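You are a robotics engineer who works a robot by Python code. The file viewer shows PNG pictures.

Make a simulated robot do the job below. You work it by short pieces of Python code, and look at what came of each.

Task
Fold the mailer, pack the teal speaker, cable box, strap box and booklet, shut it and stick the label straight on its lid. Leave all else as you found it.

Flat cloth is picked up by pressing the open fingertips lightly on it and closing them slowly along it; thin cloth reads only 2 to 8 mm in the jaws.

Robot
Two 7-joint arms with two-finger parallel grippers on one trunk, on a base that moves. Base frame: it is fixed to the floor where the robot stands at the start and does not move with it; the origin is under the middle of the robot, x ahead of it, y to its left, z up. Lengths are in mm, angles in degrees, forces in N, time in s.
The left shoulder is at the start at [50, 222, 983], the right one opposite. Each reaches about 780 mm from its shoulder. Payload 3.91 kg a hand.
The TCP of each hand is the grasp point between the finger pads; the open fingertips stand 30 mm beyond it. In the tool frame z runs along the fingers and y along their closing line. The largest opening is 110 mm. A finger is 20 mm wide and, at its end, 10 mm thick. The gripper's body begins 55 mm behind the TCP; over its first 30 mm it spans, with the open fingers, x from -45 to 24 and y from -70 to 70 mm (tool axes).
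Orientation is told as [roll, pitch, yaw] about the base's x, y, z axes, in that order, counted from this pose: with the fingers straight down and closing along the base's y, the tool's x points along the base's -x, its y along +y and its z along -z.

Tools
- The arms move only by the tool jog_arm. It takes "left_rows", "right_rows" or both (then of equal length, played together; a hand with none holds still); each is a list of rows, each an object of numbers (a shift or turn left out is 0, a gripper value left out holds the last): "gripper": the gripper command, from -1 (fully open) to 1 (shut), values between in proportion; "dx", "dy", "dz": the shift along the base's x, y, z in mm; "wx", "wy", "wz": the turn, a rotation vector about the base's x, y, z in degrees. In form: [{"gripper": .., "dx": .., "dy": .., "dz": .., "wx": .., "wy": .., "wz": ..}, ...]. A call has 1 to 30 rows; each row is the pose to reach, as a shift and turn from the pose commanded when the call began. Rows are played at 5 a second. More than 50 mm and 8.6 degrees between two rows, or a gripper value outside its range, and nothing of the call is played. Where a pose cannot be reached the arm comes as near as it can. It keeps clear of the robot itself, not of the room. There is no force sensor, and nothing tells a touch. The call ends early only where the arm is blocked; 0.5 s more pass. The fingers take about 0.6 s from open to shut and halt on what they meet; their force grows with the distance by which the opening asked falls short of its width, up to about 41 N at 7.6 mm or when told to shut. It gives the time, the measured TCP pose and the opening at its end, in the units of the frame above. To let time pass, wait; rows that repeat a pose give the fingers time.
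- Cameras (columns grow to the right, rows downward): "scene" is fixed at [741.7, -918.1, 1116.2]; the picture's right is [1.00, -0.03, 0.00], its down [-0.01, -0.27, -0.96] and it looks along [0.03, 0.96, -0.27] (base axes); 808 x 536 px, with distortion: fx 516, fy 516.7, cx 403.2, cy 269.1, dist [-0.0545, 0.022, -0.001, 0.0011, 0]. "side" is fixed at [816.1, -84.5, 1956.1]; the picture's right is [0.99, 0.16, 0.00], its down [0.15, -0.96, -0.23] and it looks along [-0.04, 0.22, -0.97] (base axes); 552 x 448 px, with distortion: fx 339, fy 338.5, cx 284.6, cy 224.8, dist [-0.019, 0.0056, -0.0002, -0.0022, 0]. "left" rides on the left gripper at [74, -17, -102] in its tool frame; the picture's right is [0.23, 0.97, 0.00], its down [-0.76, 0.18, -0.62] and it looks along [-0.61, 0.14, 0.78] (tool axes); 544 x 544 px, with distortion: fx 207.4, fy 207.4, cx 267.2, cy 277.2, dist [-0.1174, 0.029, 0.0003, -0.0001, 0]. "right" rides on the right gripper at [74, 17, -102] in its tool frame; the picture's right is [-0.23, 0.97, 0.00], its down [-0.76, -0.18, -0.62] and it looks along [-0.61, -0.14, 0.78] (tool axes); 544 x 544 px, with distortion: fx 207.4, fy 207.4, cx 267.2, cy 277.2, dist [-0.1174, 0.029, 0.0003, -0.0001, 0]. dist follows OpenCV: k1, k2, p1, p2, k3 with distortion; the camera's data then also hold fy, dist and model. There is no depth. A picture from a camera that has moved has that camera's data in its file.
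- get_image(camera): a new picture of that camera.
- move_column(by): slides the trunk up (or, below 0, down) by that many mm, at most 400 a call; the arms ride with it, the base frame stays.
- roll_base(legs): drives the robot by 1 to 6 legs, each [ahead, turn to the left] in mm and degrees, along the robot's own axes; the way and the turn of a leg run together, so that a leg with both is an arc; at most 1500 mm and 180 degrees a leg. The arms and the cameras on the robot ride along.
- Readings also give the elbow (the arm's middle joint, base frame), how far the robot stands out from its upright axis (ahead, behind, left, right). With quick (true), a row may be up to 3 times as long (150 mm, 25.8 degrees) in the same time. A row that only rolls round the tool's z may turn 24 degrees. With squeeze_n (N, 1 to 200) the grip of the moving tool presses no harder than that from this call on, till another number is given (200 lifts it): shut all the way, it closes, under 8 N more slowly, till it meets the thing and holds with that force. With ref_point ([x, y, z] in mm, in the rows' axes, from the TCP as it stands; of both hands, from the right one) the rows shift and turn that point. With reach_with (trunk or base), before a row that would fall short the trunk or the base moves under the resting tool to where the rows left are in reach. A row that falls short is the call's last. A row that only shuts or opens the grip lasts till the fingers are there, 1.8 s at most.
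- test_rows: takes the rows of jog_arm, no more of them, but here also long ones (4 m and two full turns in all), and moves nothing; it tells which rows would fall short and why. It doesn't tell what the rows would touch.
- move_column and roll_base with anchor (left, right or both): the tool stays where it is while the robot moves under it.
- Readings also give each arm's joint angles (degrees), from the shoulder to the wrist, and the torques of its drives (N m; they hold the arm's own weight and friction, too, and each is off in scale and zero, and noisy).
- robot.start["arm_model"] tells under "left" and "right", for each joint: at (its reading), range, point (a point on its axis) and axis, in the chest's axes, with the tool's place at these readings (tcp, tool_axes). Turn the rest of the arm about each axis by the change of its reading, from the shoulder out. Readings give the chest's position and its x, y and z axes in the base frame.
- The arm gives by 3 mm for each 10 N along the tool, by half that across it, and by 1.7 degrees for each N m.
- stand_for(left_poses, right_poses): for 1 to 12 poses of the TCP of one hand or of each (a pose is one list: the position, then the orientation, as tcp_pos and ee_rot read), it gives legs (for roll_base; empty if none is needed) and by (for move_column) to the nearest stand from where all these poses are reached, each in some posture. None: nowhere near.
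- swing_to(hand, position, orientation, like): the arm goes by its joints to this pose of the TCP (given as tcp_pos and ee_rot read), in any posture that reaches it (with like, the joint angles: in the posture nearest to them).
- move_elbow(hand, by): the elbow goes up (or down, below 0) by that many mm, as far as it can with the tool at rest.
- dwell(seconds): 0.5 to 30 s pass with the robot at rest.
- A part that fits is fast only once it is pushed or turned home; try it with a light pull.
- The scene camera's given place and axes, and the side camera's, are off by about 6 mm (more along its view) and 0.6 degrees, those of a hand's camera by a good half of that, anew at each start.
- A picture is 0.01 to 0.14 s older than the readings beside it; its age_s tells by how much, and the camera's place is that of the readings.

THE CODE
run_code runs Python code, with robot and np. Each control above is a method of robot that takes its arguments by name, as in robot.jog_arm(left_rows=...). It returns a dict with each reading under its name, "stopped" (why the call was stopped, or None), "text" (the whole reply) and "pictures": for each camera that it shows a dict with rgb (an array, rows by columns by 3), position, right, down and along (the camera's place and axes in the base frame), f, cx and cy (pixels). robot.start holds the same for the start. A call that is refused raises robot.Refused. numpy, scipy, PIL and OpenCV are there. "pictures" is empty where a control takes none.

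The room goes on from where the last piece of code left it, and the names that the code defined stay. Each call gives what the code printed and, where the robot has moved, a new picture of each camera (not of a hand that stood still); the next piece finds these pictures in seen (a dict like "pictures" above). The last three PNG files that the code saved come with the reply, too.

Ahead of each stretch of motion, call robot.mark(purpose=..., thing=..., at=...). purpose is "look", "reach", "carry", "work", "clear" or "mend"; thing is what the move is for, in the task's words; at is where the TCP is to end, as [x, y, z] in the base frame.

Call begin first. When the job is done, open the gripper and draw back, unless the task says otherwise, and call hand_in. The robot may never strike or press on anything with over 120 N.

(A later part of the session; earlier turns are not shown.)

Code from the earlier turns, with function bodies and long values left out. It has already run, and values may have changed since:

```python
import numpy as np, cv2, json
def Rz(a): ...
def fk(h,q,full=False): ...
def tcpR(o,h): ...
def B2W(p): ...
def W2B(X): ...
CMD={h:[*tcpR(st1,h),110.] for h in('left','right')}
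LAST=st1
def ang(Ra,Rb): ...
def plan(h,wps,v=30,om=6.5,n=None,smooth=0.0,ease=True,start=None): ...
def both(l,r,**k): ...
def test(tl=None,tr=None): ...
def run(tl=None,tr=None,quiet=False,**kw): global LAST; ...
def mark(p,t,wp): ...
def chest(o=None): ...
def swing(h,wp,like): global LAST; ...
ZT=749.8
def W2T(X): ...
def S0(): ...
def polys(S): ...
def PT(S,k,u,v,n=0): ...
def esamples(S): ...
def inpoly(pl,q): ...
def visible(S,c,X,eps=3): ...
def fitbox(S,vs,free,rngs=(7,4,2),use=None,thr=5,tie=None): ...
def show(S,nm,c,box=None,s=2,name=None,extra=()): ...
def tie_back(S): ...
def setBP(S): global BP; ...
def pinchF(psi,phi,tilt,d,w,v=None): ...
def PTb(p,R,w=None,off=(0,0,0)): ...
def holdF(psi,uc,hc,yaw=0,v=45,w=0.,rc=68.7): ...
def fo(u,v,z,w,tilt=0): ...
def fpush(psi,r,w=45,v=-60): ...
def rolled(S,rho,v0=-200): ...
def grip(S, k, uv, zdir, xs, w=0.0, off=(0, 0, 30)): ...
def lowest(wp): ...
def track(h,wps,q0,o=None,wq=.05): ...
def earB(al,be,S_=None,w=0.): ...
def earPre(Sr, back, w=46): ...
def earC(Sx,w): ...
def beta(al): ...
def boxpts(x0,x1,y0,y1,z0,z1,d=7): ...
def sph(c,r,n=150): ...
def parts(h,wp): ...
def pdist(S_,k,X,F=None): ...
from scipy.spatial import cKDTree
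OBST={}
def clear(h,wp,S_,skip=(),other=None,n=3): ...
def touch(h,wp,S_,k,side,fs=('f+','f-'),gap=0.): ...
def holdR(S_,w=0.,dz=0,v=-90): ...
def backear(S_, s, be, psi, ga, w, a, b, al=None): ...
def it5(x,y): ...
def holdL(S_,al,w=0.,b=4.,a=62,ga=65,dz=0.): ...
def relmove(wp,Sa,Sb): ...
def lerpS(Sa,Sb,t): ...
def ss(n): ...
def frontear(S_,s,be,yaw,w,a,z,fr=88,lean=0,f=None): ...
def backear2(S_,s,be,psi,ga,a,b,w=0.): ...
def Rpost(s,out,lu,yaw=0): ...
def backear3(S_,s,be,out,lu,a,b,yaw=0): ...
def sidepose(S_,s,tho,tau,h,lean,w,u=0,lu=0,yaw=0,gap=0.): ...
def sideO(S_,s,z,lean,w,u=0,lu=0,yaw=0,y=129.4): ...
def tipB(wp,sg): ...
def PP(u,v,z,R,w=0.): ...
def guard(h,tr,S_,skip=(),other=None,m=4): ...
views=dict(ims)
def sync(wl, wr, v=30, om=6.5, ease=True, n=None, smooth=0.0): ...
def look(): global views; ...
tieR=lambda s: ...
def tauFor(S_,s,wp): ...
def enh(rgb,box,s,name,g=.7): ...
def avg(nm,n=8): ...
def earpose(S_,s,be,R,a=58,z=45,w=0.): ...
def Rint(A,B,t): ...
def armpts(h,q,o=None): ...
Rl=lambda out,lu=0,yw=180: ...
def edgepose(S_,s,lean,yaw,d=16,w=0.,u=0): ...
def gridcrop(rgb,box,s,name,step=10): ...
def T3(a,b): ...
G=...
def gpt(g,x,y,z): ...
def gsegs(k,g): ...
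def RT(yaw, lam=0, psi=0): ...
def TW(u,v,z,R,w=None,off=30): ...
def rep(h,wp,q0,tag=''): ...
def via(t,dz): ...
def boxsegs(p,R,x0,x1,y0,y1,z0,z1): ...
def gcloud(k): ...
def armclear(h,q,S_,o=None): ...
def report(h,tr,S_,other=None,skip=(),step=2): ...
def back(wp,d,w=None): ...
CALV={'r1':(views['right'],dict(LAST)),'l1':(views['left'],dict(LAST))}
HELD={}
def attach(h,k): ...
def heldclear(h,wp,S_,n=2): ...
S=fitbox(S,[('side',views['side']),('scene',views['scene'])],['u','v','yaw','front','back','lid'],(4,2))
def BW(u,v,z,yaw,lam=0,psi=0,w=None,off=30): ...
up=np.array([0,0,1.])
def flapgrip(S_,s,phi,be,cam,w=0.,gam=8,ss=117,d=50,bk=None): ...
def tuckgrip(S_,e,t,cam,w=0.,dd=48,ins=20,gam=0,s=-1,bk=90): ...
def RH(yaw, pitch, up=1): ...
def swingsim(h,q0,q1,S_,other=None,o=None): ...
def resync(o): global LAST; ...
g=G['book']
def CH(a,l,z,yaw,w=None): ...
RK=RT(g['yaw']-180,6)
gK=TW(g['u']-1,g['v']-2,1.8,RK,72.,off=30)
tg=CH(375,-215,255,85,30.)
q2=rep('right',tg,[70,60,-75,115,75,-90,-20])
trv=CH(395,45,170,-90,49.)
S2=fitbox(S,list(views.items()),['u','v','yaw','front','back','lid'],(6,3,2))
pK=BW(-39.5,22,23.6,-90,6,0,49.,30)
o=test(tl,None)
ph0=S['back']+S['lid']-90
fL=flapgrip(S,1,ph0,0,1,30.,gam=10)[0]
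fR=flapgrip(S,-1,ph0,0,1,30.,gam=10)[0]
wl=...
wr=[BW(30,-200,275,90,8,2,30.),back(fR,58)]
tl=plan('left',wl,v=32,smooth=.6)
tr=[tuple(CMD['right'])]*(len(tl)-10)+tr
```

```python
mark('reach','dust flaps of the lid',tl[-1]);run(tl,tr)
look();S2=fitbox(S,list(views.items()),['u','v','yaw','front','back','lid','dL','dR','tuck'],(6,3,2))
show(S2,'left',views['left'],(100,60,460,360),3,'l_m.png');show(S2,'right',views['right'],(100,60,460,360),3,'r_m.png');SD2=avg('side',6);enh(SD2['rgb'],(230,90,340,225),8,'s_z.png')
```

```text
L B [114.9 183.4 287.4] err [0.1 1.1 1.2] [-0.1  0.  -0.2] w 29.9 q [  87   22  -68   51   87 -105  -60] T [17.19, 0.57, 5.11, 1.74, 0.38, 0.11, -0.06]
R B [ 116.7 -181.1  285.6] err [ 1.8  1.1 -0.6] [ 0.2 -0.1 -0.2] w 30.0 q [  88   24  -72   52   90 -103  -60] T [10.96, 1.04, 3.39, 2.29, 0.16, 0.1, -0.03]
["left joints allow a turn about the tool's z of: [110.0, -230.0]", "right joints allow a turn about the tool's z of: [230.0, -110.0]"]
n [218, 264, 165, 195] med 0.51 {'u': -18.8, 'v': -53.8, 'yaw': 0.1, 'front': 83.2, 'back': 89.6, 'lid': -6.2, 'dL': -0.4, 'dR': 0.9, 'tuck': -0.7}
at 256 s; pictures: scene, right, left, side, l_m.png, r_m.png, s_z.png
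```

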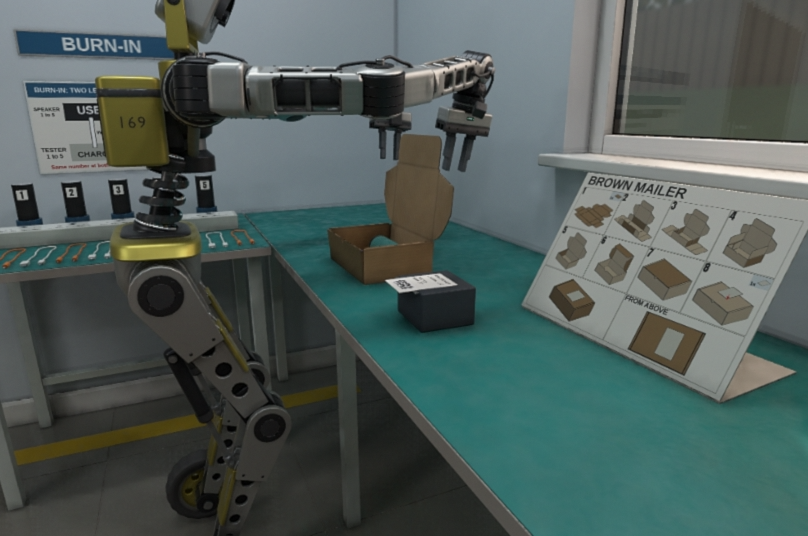

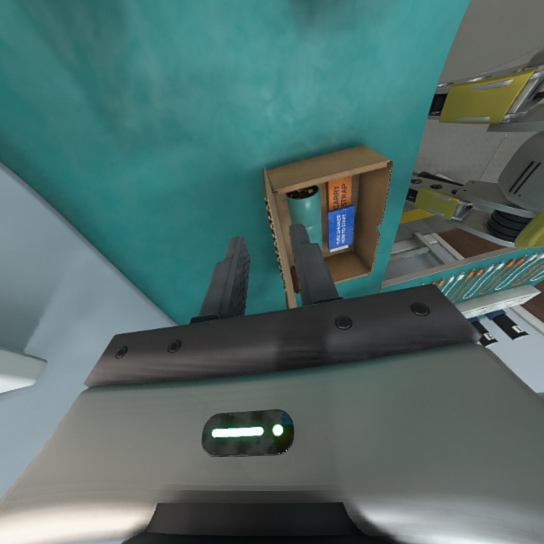

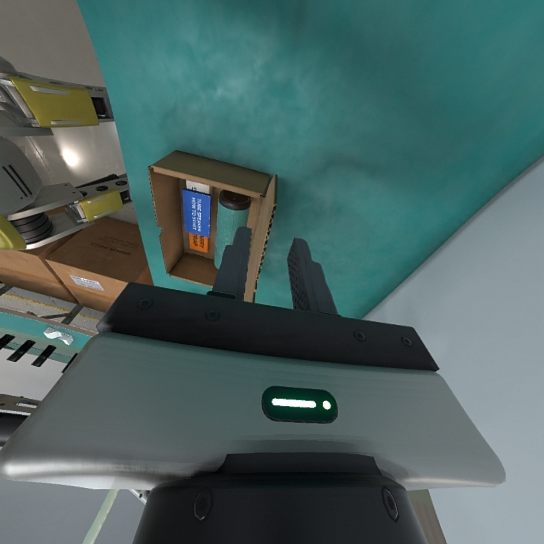

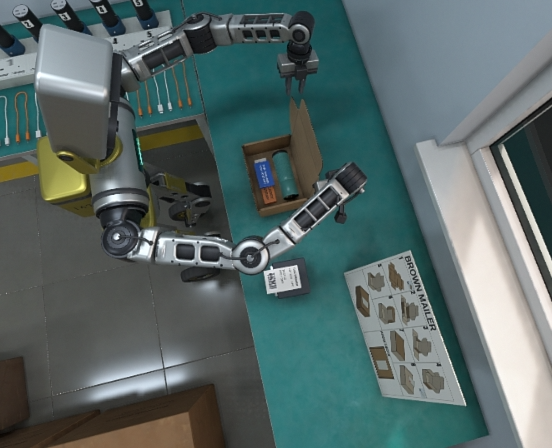

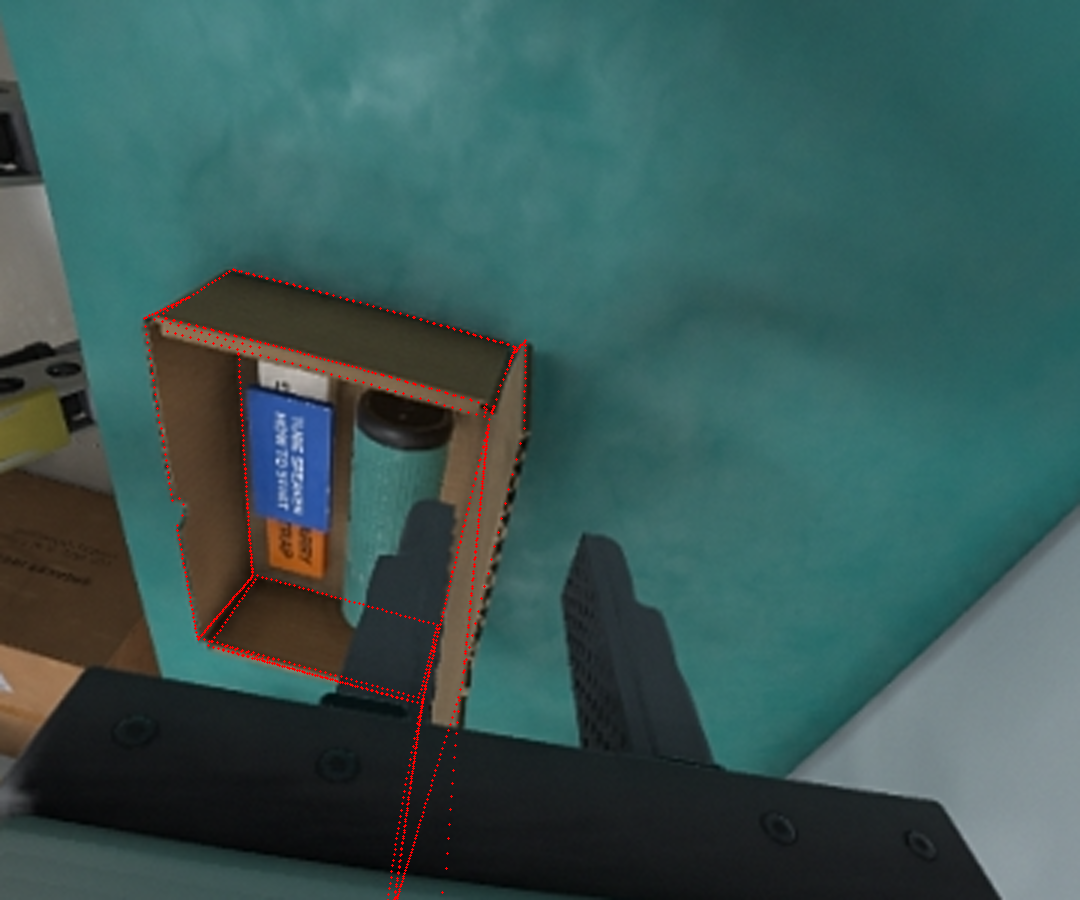

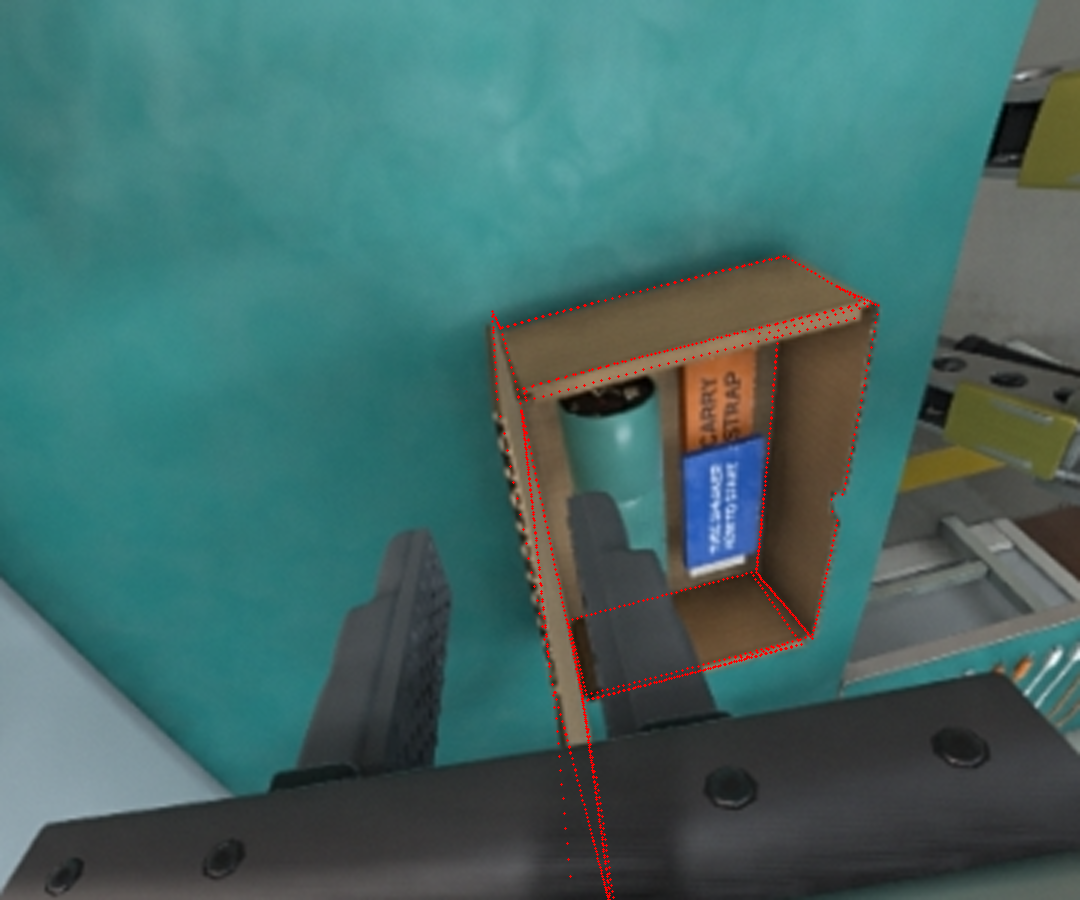

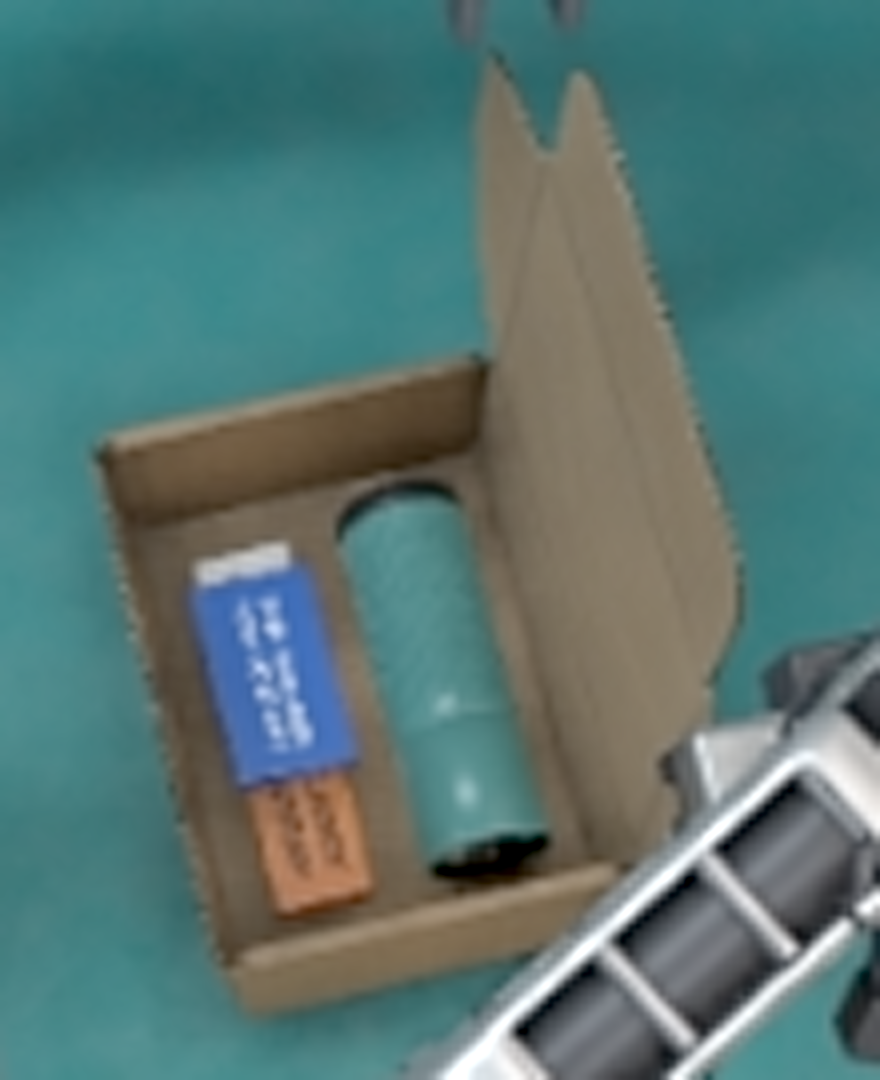

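```python
S.update(u=-20.6,v=-53.4,yaw=0.4,back=86.3,lid=-2.8,front=85);setBP(S);ph0=S['back']+S['lid']-90
fL=flapgrip(S,1,ph0,0,1,30.,gam=10)[0];fR=flapgrip(S,-1,ph0,0,1,30.,gam=10)[0]
tl,tr=both([(*fL[:2],22.)],[(*fR[:2],22.)],v=20)
mark('reach','dust flaps of the lid',fR);run(tl,tr);o=run([(*fL[:2],0.)],[(*fR[:2],0.)])
Y1=[(-5.5,15,86.3),(-4.5,30,86.4),(-3.3,45,86.6),(-1.5,60,86.8),(0.5,73,87),(3.5,85,87.2),(10,94,87.5),(18,96,87.8),(27,96,88),(36,95,88),(46,94,88)]
WL=[flapgrip(S,1,ph,be,1,0.,gam=10,bk=b) for ph,be,b in Y1];WR=[flapgrip(S,-1,ph,be,1,0.,gam=10,bk=b) for ph,be,b in Y1]
tl,tr=sync([w[0] for w in WL],[w[0] for w in WR],v=16,om=5.5);print(len(tl))
print([clear('left',a[0],a[1],('dL',),b[0],1) for a,b in zip(WL,WR)]);print([armclear('right',q,b[1]) for (q,e),b in zip(track('right',[w[0] for w in WR],LAST['right_joint angles']),WR)])
test(tl,tr);look();show(S,'left',views['left'],(100,60,460,360),3,'l_m.png');show(S,'right',views['right'],(100,60,460,360),3,'r_m.png')
```

```text
L B [109.4 172.3 230.7] err [0.8 0.  1.3] [-0.1 -0.4 -0. ] w 22.1 q [ 80  23 -69  54  84 -99 -59] T [16.8, 0.59, 5.41, 1.86, 0.43, 0.09, -0.09]
R B [ 108.  -170.4  229.6] err [-0.7  1.8  0.2] [ 0.2 -0.3  0.1] w 22.5 q [ 82  26 -73  57  88 -97 -58] T [11.08, 1.33, 3.66, 2.15, 0.22, 0.03, -0.04]
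["left joints allow a turn about the tool's z of: [110.0, -230.0]", "right joints allow a turn about the tool's z of: [230.0, -110.0]"]
L B [109.3 172.1 230.6] err [ 0.6 -0.1  1.2] [-0.1 -0.3 -0. ] w 2.1 q [ 80  22 -69  54  84 -99 -59] T [17.37, -0.07, 5.24, 1.28, 0.38, -0.02, -0.14]
R B [ 108.5 -172.6  229.3] err [-0.1 -0.4 -0.1] [ 0.2 -0.3 -0.1] w 2.1 q [ 82  25 -73  56  88 -97 -59] T [11.48, 0.0, 3.58, 1.8, 0.14, 0.05, -0.08]
["left joints allow a turn about the tool's z of: [110.0, -230.0]", "right joints allow a turn about the tool's z of: [230.0, -110.0]"]
27
['body/tuck:23', 'body/tuck:23', 'body/tuck:22', 'body/tuck:21', 'body/tuck:20', 'body/tuck:19', 'body/tuck:17', 'body/tuck:16', 'body/tuck:16', 'body/tuck:17', 'body/tuck:17']
['arm/tuck:86', 'arm/tuck:82', 'arm/tuck:81', 'arm/tuck:78', 'arm/tuck:78', 'arm/tuck:78', 'arm/tuck:78', 'arm/tuck:74', 'arm/tuck:76', 'arm/tuck:74', 'arm/tuck:76']
TEST every row is in reach
at 258 s; pictures: scene, right, left, side, l_m.png, r_m.png
```

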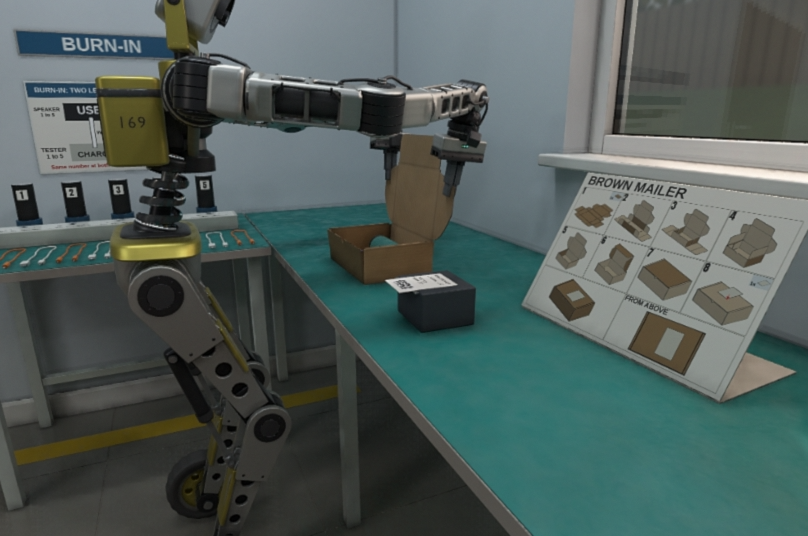

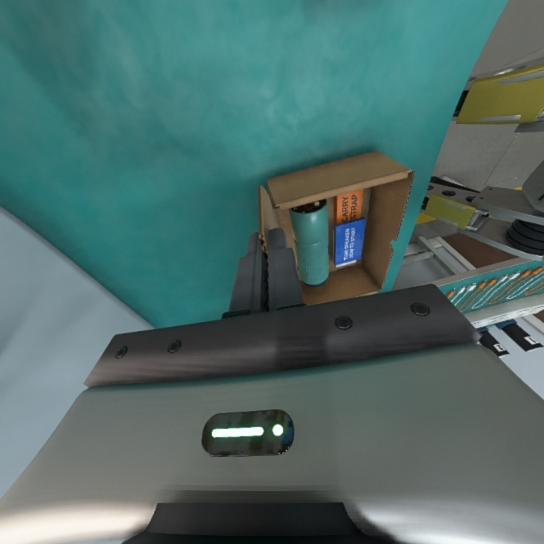

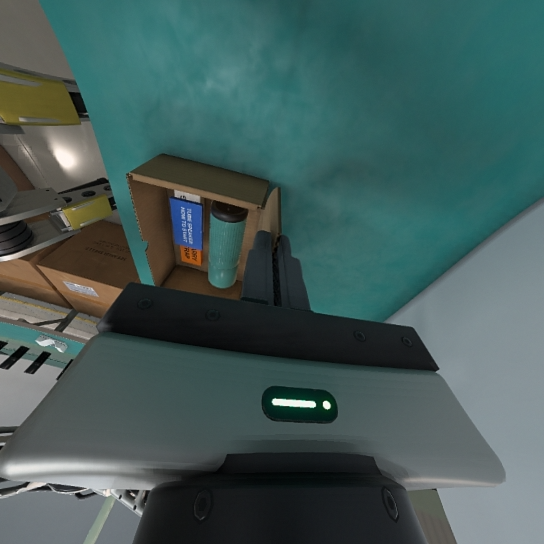

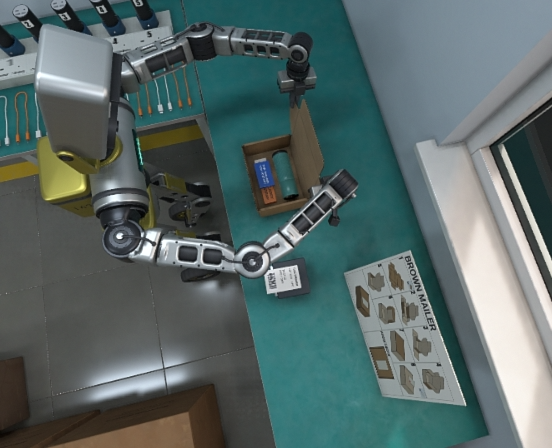

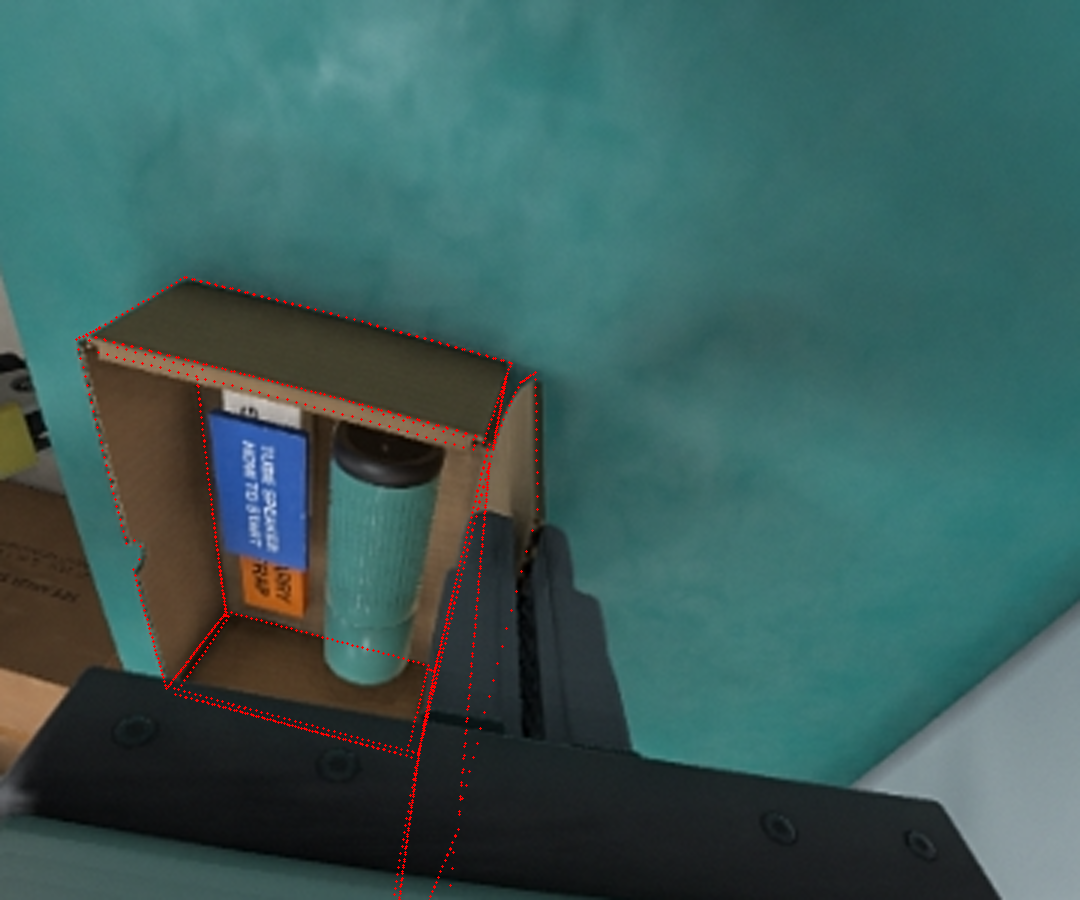

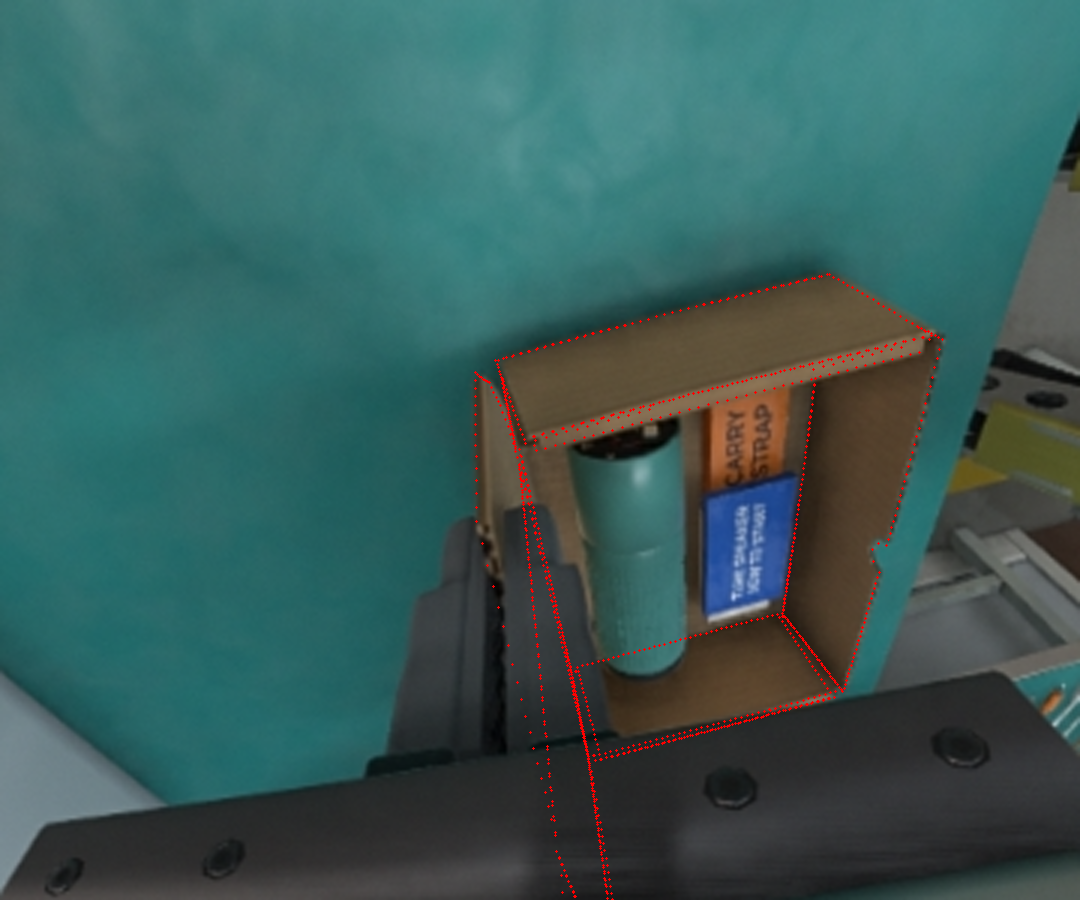

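```python
mark('work','dust flaps and lid of the mailer',tr[-1])
k=19;o=run(tl[:k],tr[:k]);e=[np.linalg.norm(tcpR(o,h)[0]-CMD[h][0]) for h in CMD];print(e)
if max(e)<6: run(tl[k:],tr[k:])
look();Sy=WR[-1][1]
S2=fitbox(Sy,list(views.items()),['u','v','yaw','w','pitch','front','back','lid','dL','dR','tuck'],(8,4,2))
show(S2,'left',views['left'],(100,0,544,360),2,'l_m.png');show(S2,'right',views['right'],(0,0,460,360),2,'r_m.png');show(S2,'scene',views['scene'],(280,140,480,300),6,'s_m.png')
```

```text
L B [ 12.6 115.2 220.3] err [0.6 1.4 0.9] [ 0.1 -0.1  0.4] w 2.0 q [ 71  33 -70 108  58 -97  71] T [12.83, -1.29, 6.18, 1.97, 0.18, 0.75, -0.14]
R B [  12.8 -111.   218.9] err [ 0.8  2.8 -0.5] [ 0.2 -0.1 -0.5] w 1.9 q [ 76  36 -77 109  62 -92  74] T [8.21, -2.37, 4.47, 2.44, -0.07, 0.67, -0.09]
["left joints allow a turn about the tool's z of: [250.0, -120.0]", "right joints allow a turn about the tool's z of: [110.0, -250.0]"]
[np.float64(1.7586430473042496), np.float64(2.9866992790441578)]
L B [-52.7 114.  148.3] err [1.4 0.9 2.2] [-0.2 -0.   0.5] w 2.0 q [ 54  39 -94 130  -4 -92  97] T [7.95, -0.84, 4.13, 3.27, -0.01, 0.67, -0.11]
R B [ -53.2 -112.8  145.8] err [ 0.9  0.3 -0.3] [ 0.3 -0.1 -0.3] w 1.9 q [  60   40 -100  131   -3  -92  102] T [6.47, -0.95, 3.99, 4.72, -0.94, 0.37, -0.17]
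["left joints allow a turn about the tool's z of: [320.0, -140.0]", "right joints allow a turn about the tool's z of: [140.0, -320.0]"]
n [120, 198, 86, 80] med 0.45 {'u': -14.7, 'v': -52.5, 'yaw': 0.9, 'w': 3.2, 'pitch': 1.0, 'front': 80.1, 'back': 91.2, 'lid': 46.4, 'dL': 93.6, 'dR': 94.0, 'tuck': -2.6}
at 264 s; pictures: scene, right, left, side, l_m.png, r_m.png, s_m.png
```

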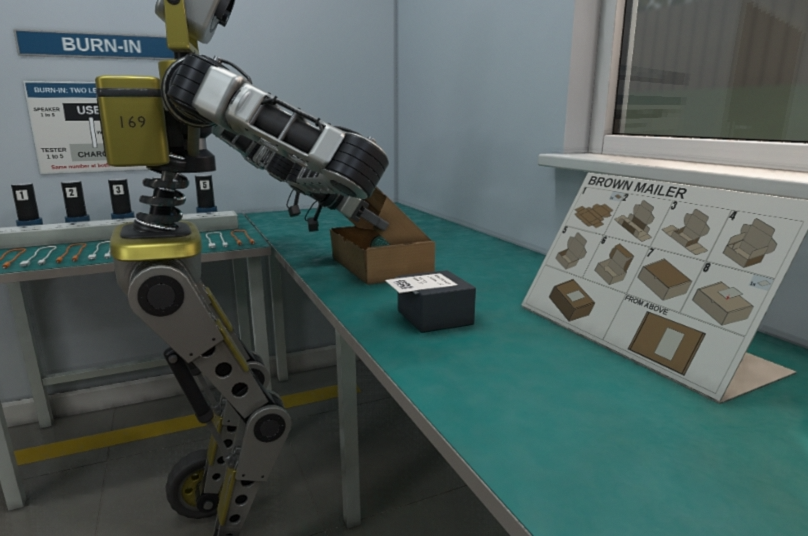

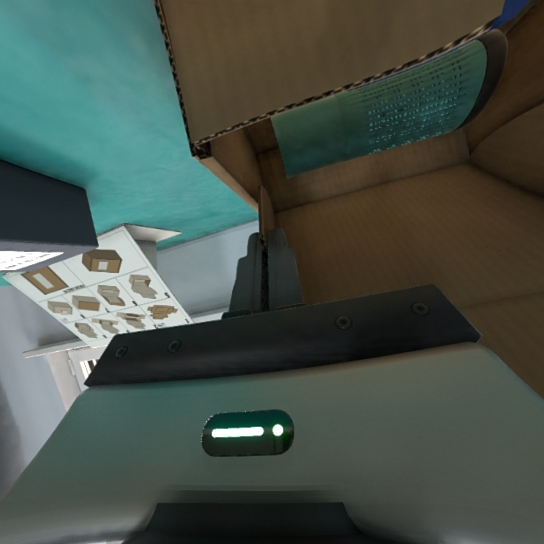

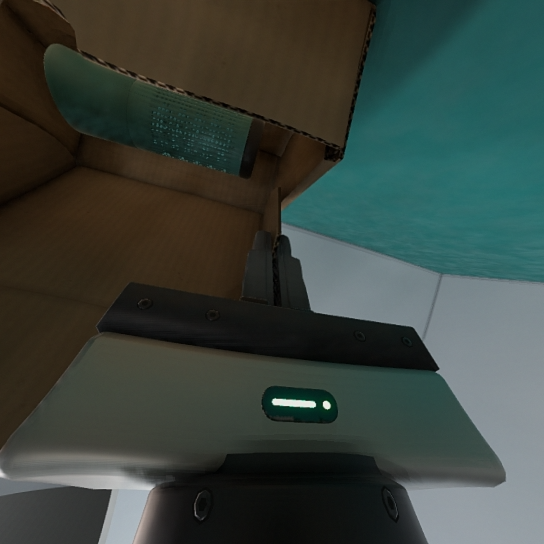

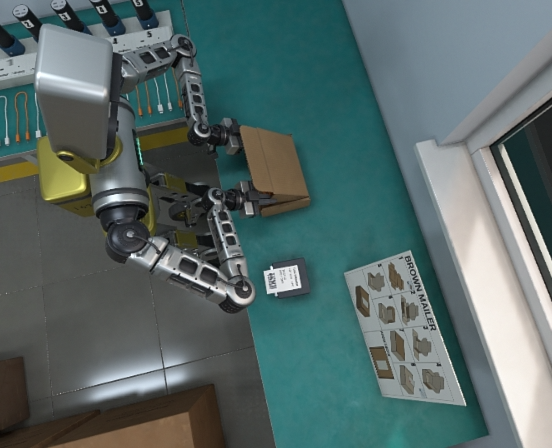

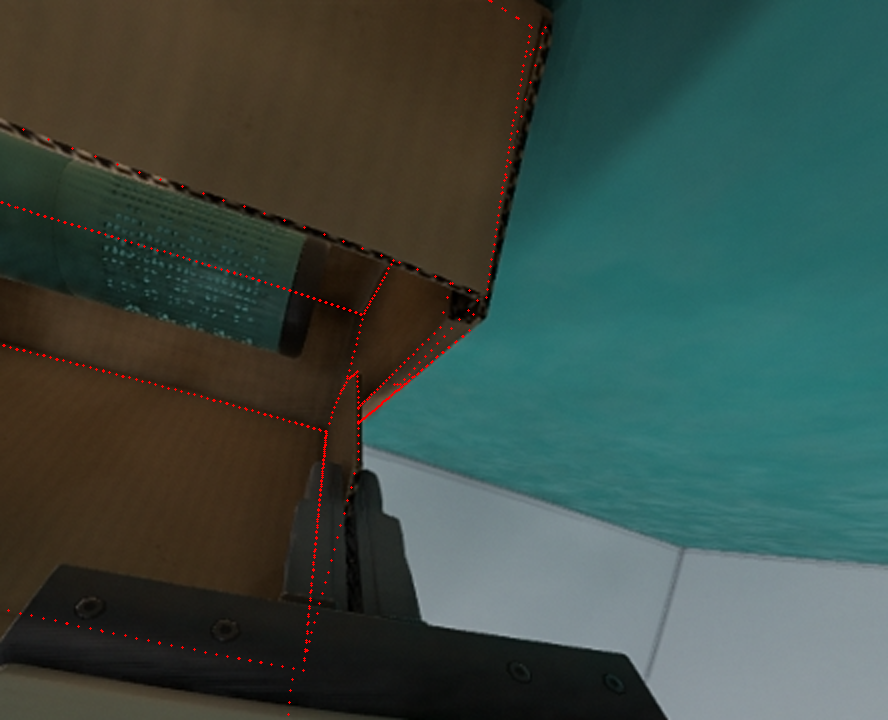

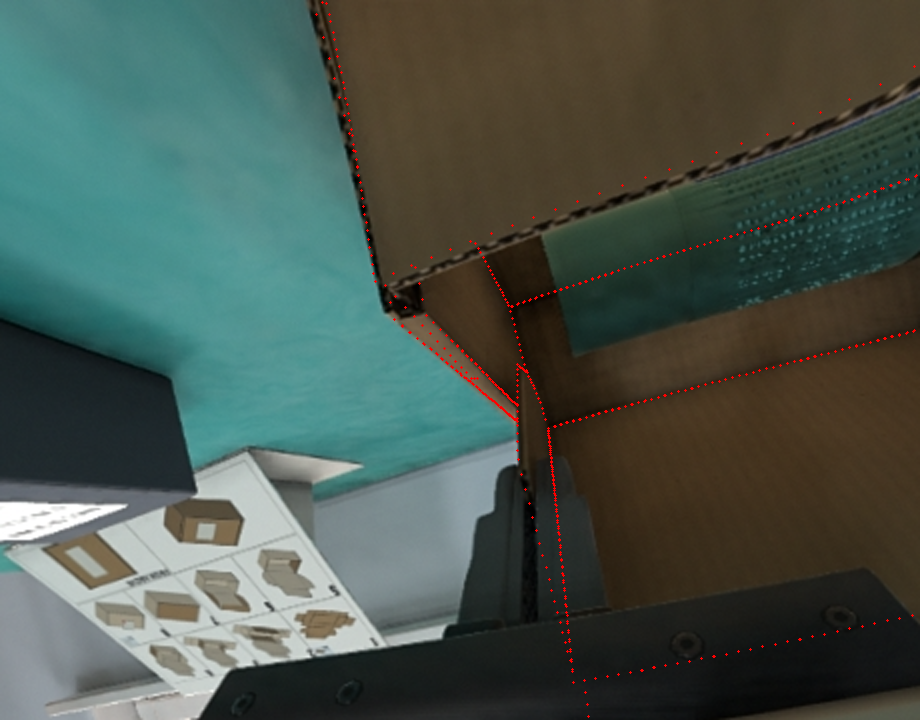

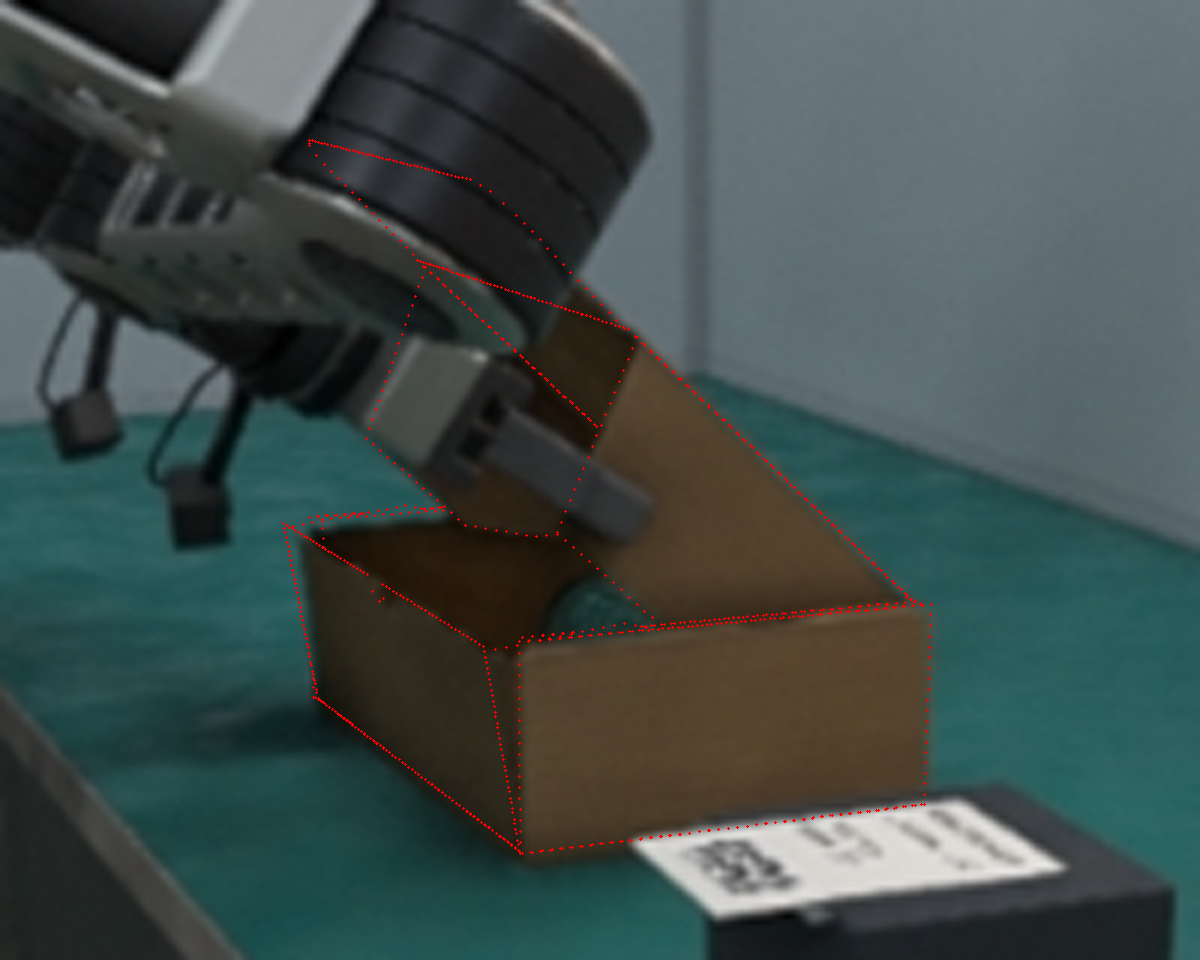

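```python
SC2=avg('scene',6);SD2=avg('side',6)
def u8(c): c=dict(c);c['rgb']=np.clip(c['rgb'],0,255).astype('u1');return c
S2=fitbox({**Sy,'u':-17},[('scene',u8(SC2)),('side',u8(SD2))],['u','v','yaw','front','back','lid','tuck'],(4,2))
show(S2,'side',u8(SD2),(225,100,335,225),8,'s_m.png')
S={**S2,'dL':92,'dR':92};setBP(S);e0=180-S['back']-S['lid'];print('e',e0)
bk=S['back']
tk,Sk=tuckgrip(S,e0,0,-1,30.,bk=bk)
pr=tuple(CMD['right']);w0=back(pr,50,16.)
print('release clear',[clear('right',back(pr,d,16.),S,(),CMD['left'],3) for d in(0,25,50)])
print(W2B(tk[0]).round(),W2B(w0[0]).round(),ang(tk[1],pr[1]))
for mid in[(-95,-190,185),(-75,-200,205)]:
    wr=[w0,(B2W(mid),Rint(pr[1],tk[1],.45),24.),back(tk,55)]
    tr=plan('right',wr,v=26,om=7,smooth=.8);report('right',tr,S,[CMD['left']],step=2);test(None,tr)
```

```text
n [124, 195] med 0.26 {'u': -12.9, 'v': -53.0, 'yaw': 0.7, 'front': 85.6, 'back': 91.5, 'lid': 44.1, 'tuck': 0.7}
e 44.398648795825395
release clear ['f-/dR:5 f+/dR:8 body/tuck:21', 'f-/dR:5 f+/dR:8 body/tuck:25', 'f-/dR:24 f+/dR:24 body/tuck:32']
[ -70. -123.  235.] [-104. -112.  174.] 117.01824135867017
0 [ -54. -167.  133.] 2 f-/dR:-1 f+/dR:1 arm/tuck:87 [  60.   40. -101.  133.   -3.  -93.  102.] 0.0
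2 [ -84. -170.  154.] 16 f+/dR:16 f-/dR:18 arm/tuck:116 [  60.   41. -101.  140.   -4. -100.  102.] 0.0
4 [ -86. -183.  164.] 18 f+/dR:24 f-/dR:30 arm/tuck:138 [  62.   52. -110.  143.  -19.  -85.   99.] 2.1
6 [ -84. -198.  170.] 20 f+/dR:30 f-/dR:41 arm/tuck:159 [  63.   65. -115.  142.  -35.  -65.   99.] 0.0
8 [ -82. -213.  176.] 22 f+/dR:42 f+/tuck:51 arm/disp:153 [  64.   76. -117.  137.  -55.  -45.  108.] 0.0
10 [ -82. -222.  184.] 24 f+/dR:52 cam/disp:56 arm/disp:127 [  66.   81. -117.  130.  -85.  -33.  130.] 0.1
12 [ -81. -218.  196.] 26 cam/disp:33 f+/tuck:51 arm/disp:107 [  72.   80. -119.  123. -115.  -32.  154.] 0.1
14 [ -80. -212.  208.] 27 cam/disp:32 f+/tuck:44 arm/disp:95 [  79.   78. -123.  116. -138.  -38.  171.] 0.0
16 [ -80. -207.  220.] 28 f+/tuck:40 f-/tuck:41 arm/disp:94 [ 100.   68. -146.  109. -141.  -52.  171.] 0.2
18 [ -81. -203.  230.] 29 f+/tuck:37 f-/tuck:38 arm/disp:100 [ 101.   61. -146.  101. -147.  -62.  171.] 5.7
20 [ -81. -202.  235.] 30 f+/tuck:37 f-/tuck:37 arm/disp:108 [ 102.   58. -146.   97. -150.  -67.  171.] 6.4
TEST every row is in reach
0 [ -54. -167.  133.] 2 f-/dR:-1 f+/dR:1 arm/tuck:87 [  60.   40. -101.  133.   -3.  -93.  102.] 0.0
2 [ -83. -171.  154.] 16 f+/dR:15 f-/dR:17 arm/tuck:116 [  60.   41. -101.  140.   -3. -100.  102.] 0.0
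4 [ -81. -185.  169.] 18 f+/dR:22 f-/dR:30 arm/tuck:133 [  62.   53. -108.  143.  -17.  -84.   98.] 2.9
6 [ -73. -203.  180.] 20 f+/dR:28 f+/tuck:33 arm/tuck:152 [  65.   67. -113.  142.  -31.  -62.   98.] 0.0
8 [ -67. -221.  192.] 22 f+/tuck:39 f+/lid:41 arm/disp:156 [  66.   78. -113.  137.  -51.  -40.  107.] 0.0
10 [ -63. -231.  202.] 24 f+/tuck:48 f+/lid:51 arm/disp:131 [  67.   83. -112.  129.  -85.  -28.  133.] 0.1
12 [ -66. -225.  211.] 26 cam/disp:41 f+/tuck:45 arm/disp:114 [  72.   82. -115.  122. -119.  -30.  160.] 0.1
14 [ -69. -217.  219.] 27 cam/disp:41 f+/tuck:42 arm/disp:101 [  93.   76. -137.  115. -134.  -40.  171.] 0.2
16 [ -74. -210.  226.] 28 f+/tuck:39 f-/tuck:46 arm/disp:98 [ 101.   68. -146.  108. -140.  -52.  171.] 3.8
18 [ -79. -204.  233.] 29 f+/tuck:37 f-/tuck:40 arm/disp:100 [ 101.   61. -146.  101. -147.  -62.  171.] 6.9
20 [ -81. -202.  235.] 30 f+/tuck:37 f-/tuck:37 arm/disp:108 [ 102.   58. -146.   97. -150.  -67.  171.] 6.4
TEST right hand would fall short: row 19 (row 19: joint 3, 7 at its end (1 is at the shoulder); short by 5.0 mm and 7.0 degrees; another posture of the arm reaches the last pose; with reach_with the robot looks for a place from which the rows are in reach)
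at 264 s; pictures: scene, side, s_m.png
```

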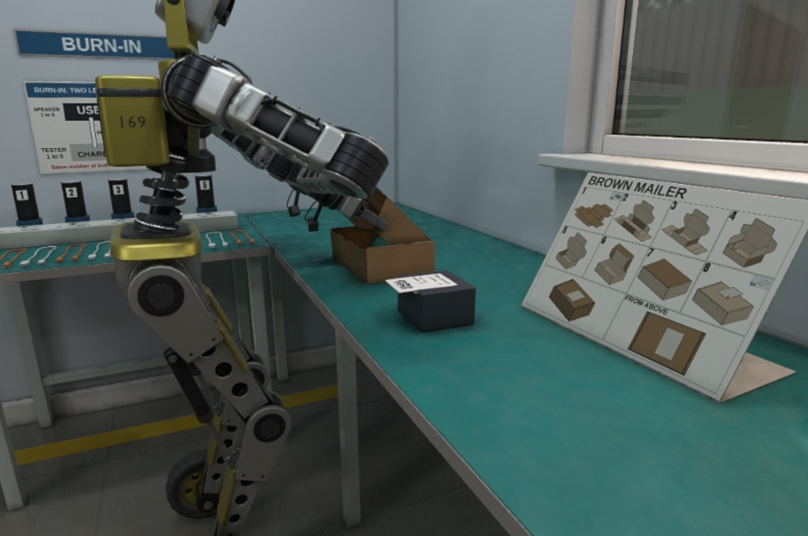

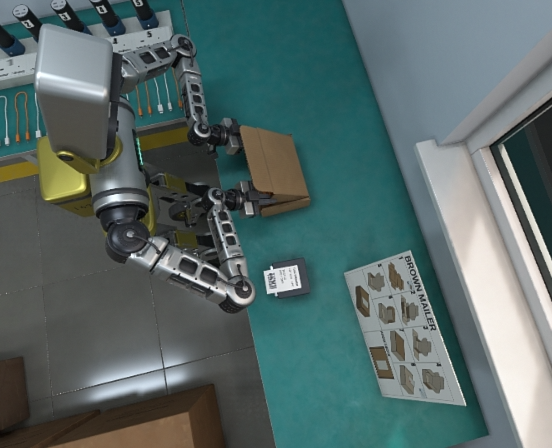

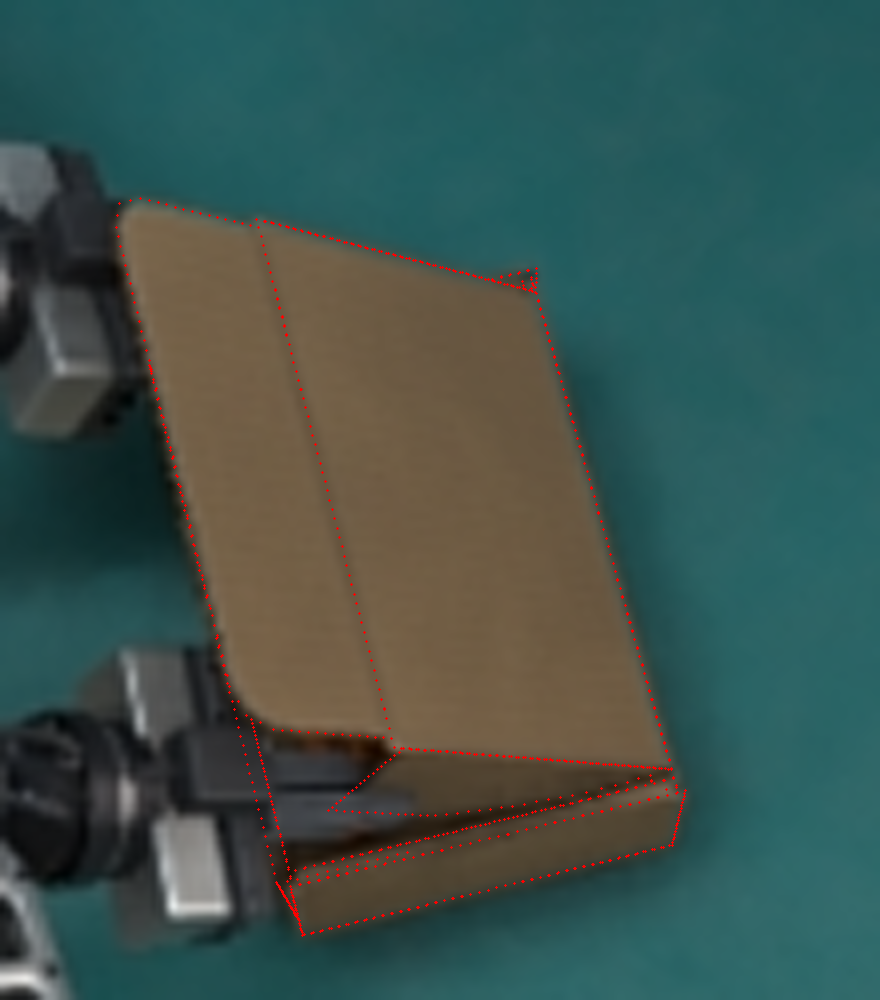

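```python
def fkW(h,q,w,ref=None):
    cp,cR=chest();p,R=fk(h,q);return (cp+cR@p,cR@R,w)
def jpath(h,wa,qa,wb,qb,n,bump=None):
    # joint-space blend, corrected to hit both end poses exactly
    A,B=fkW(h,qa,0),fkW(h,qb,0);out=[]
    for t in np.linspace(0,1,n+1)[1:]:
        q=qa*(1-t)+qb*t+(0 if bump is None else np.array(bump)*np.sin(np.pi*t));p,R,_=fkW(h,q,0)
        out.append((p+(wa[0]-A[0])*(1-t)+(wb[0]-B[0])*t,R,wa[2]*(1-t)+wb[2]*t))
    return out
w0=back(pr,42,16.);qa=rep('right',w0,LAST['right_joint angles'])
pre=back(tk,45)
for q0 in([39,74,-66,107,-7,58,22],[55,74,-85,107,-3,58,30],[62,74,-100,107,0,58,40]):
    qb=rep('right',pre,q0);W=jpath('right',w0,qa,pre,qb,10)
    for w in W: print('  ',W2B(w[0]+w[1][:,2]*30).round(),clear('right',w,S,(),CMD['left'],2))
```

```text
right [  60.   40. -101.  139.   -3. -101.  102.] 0.0 d 241.0 elbow [-216. -449.  294.] wrist [-266. -165.  276.]
 right [ 44.  66. -66.  98. -11.  60.  25.] 0.0 d 414.0 elbow [-321. -540.  326.] wrist [ -79. -412.  235.]
   [-49. -85. 146.] f-/dR:9 body/tuck:18
   [-29. -62. 145.] body/tuck:3 f-/dR:15
   [-13. -46. 149.] body/tuck:-1 f-/lid:5
   [ -2. -36. 158.] f-/lid:-1 body/tuck:-1
   [  2. -35. 169.] f+/lid:-1 f-/lid:-1
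   [  1. -40. 182.] f+/lid:-1 body/tuck:-1
   [ -8. -54. 195.] f+/tuck:-1 f+/lid:-1
   [-23. -75. 209.] f+/tuck:-1 f+/lid:-1
   [ -44. -103.  222.] f+/tuck:2 f+/lid:13
   [ -70. -138.  235.] f+/tuck:28 f-/tuck:28
 right [ 55.  68. -82.  98.  -4.  60.  19.] 0.0 d 414.0 elbow [-311. -543.  346.] wrist [ -79. -412.  235.]
   [-51. -87. 142.] f-/dR:6 body/tuck:20
   [-33. -66. 137.] body/tuck:8 f-/dR:12
   [-19. -50. 137.] body/tuck:-1 f-/dR:8
   [-10. -41. 142.] body/tuck:-1 body/dR:0
   [ -6. -39. 151.] f-/lid:-1 body/tuck:-1
   [ -8. -44. 163.] f-/lid:-1 body/tuck:-1
   [-16. -56. 179.] f-/lid:-1 f-/dR:-1
   [-28. -76. 196.] f-/lid:6 f-/dR:6
   [ -47. -103.  215.] f+/tuck:9 f-/tuck:13
   [ -70. -138.  235.] f+/tuck:28 f-/tuck:28
 right [ 63.  68. -91.  98.   0.  60.  16.] 0.0 d 414.0 elbow [-305. -543.  358.] wrist [ -79. -412.  235.]
   [-52. -88. 140.] f-/dR:5 body/tuck:22
   [-35. -68. 132.] f-/dR:10 body/tuck:11
   [-23. -53. 130.] body/tuck:2 f-/dR:6
   [-15. -44. 133.] body/tuck:-1 f-/dR:0
   [-12. -41. 140.] body/lid:-1 body/tuck:-1
   [-14. -46. 153.] f-/lid:-1 f-/dR:-1
   [-21. -58. 169.] f-/lid:-1 f-/dR:-1
   [-32. -77. 189.] f-/lid:-0 f-/dR:1
   [ -49. -104.  211.] f-/tuck:9 f-/lid:10
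   [ -70. -138.  235.] f+/tuck:28 f-/tuck:28
at 264 s; pictures: none, as the robot has not moved
```

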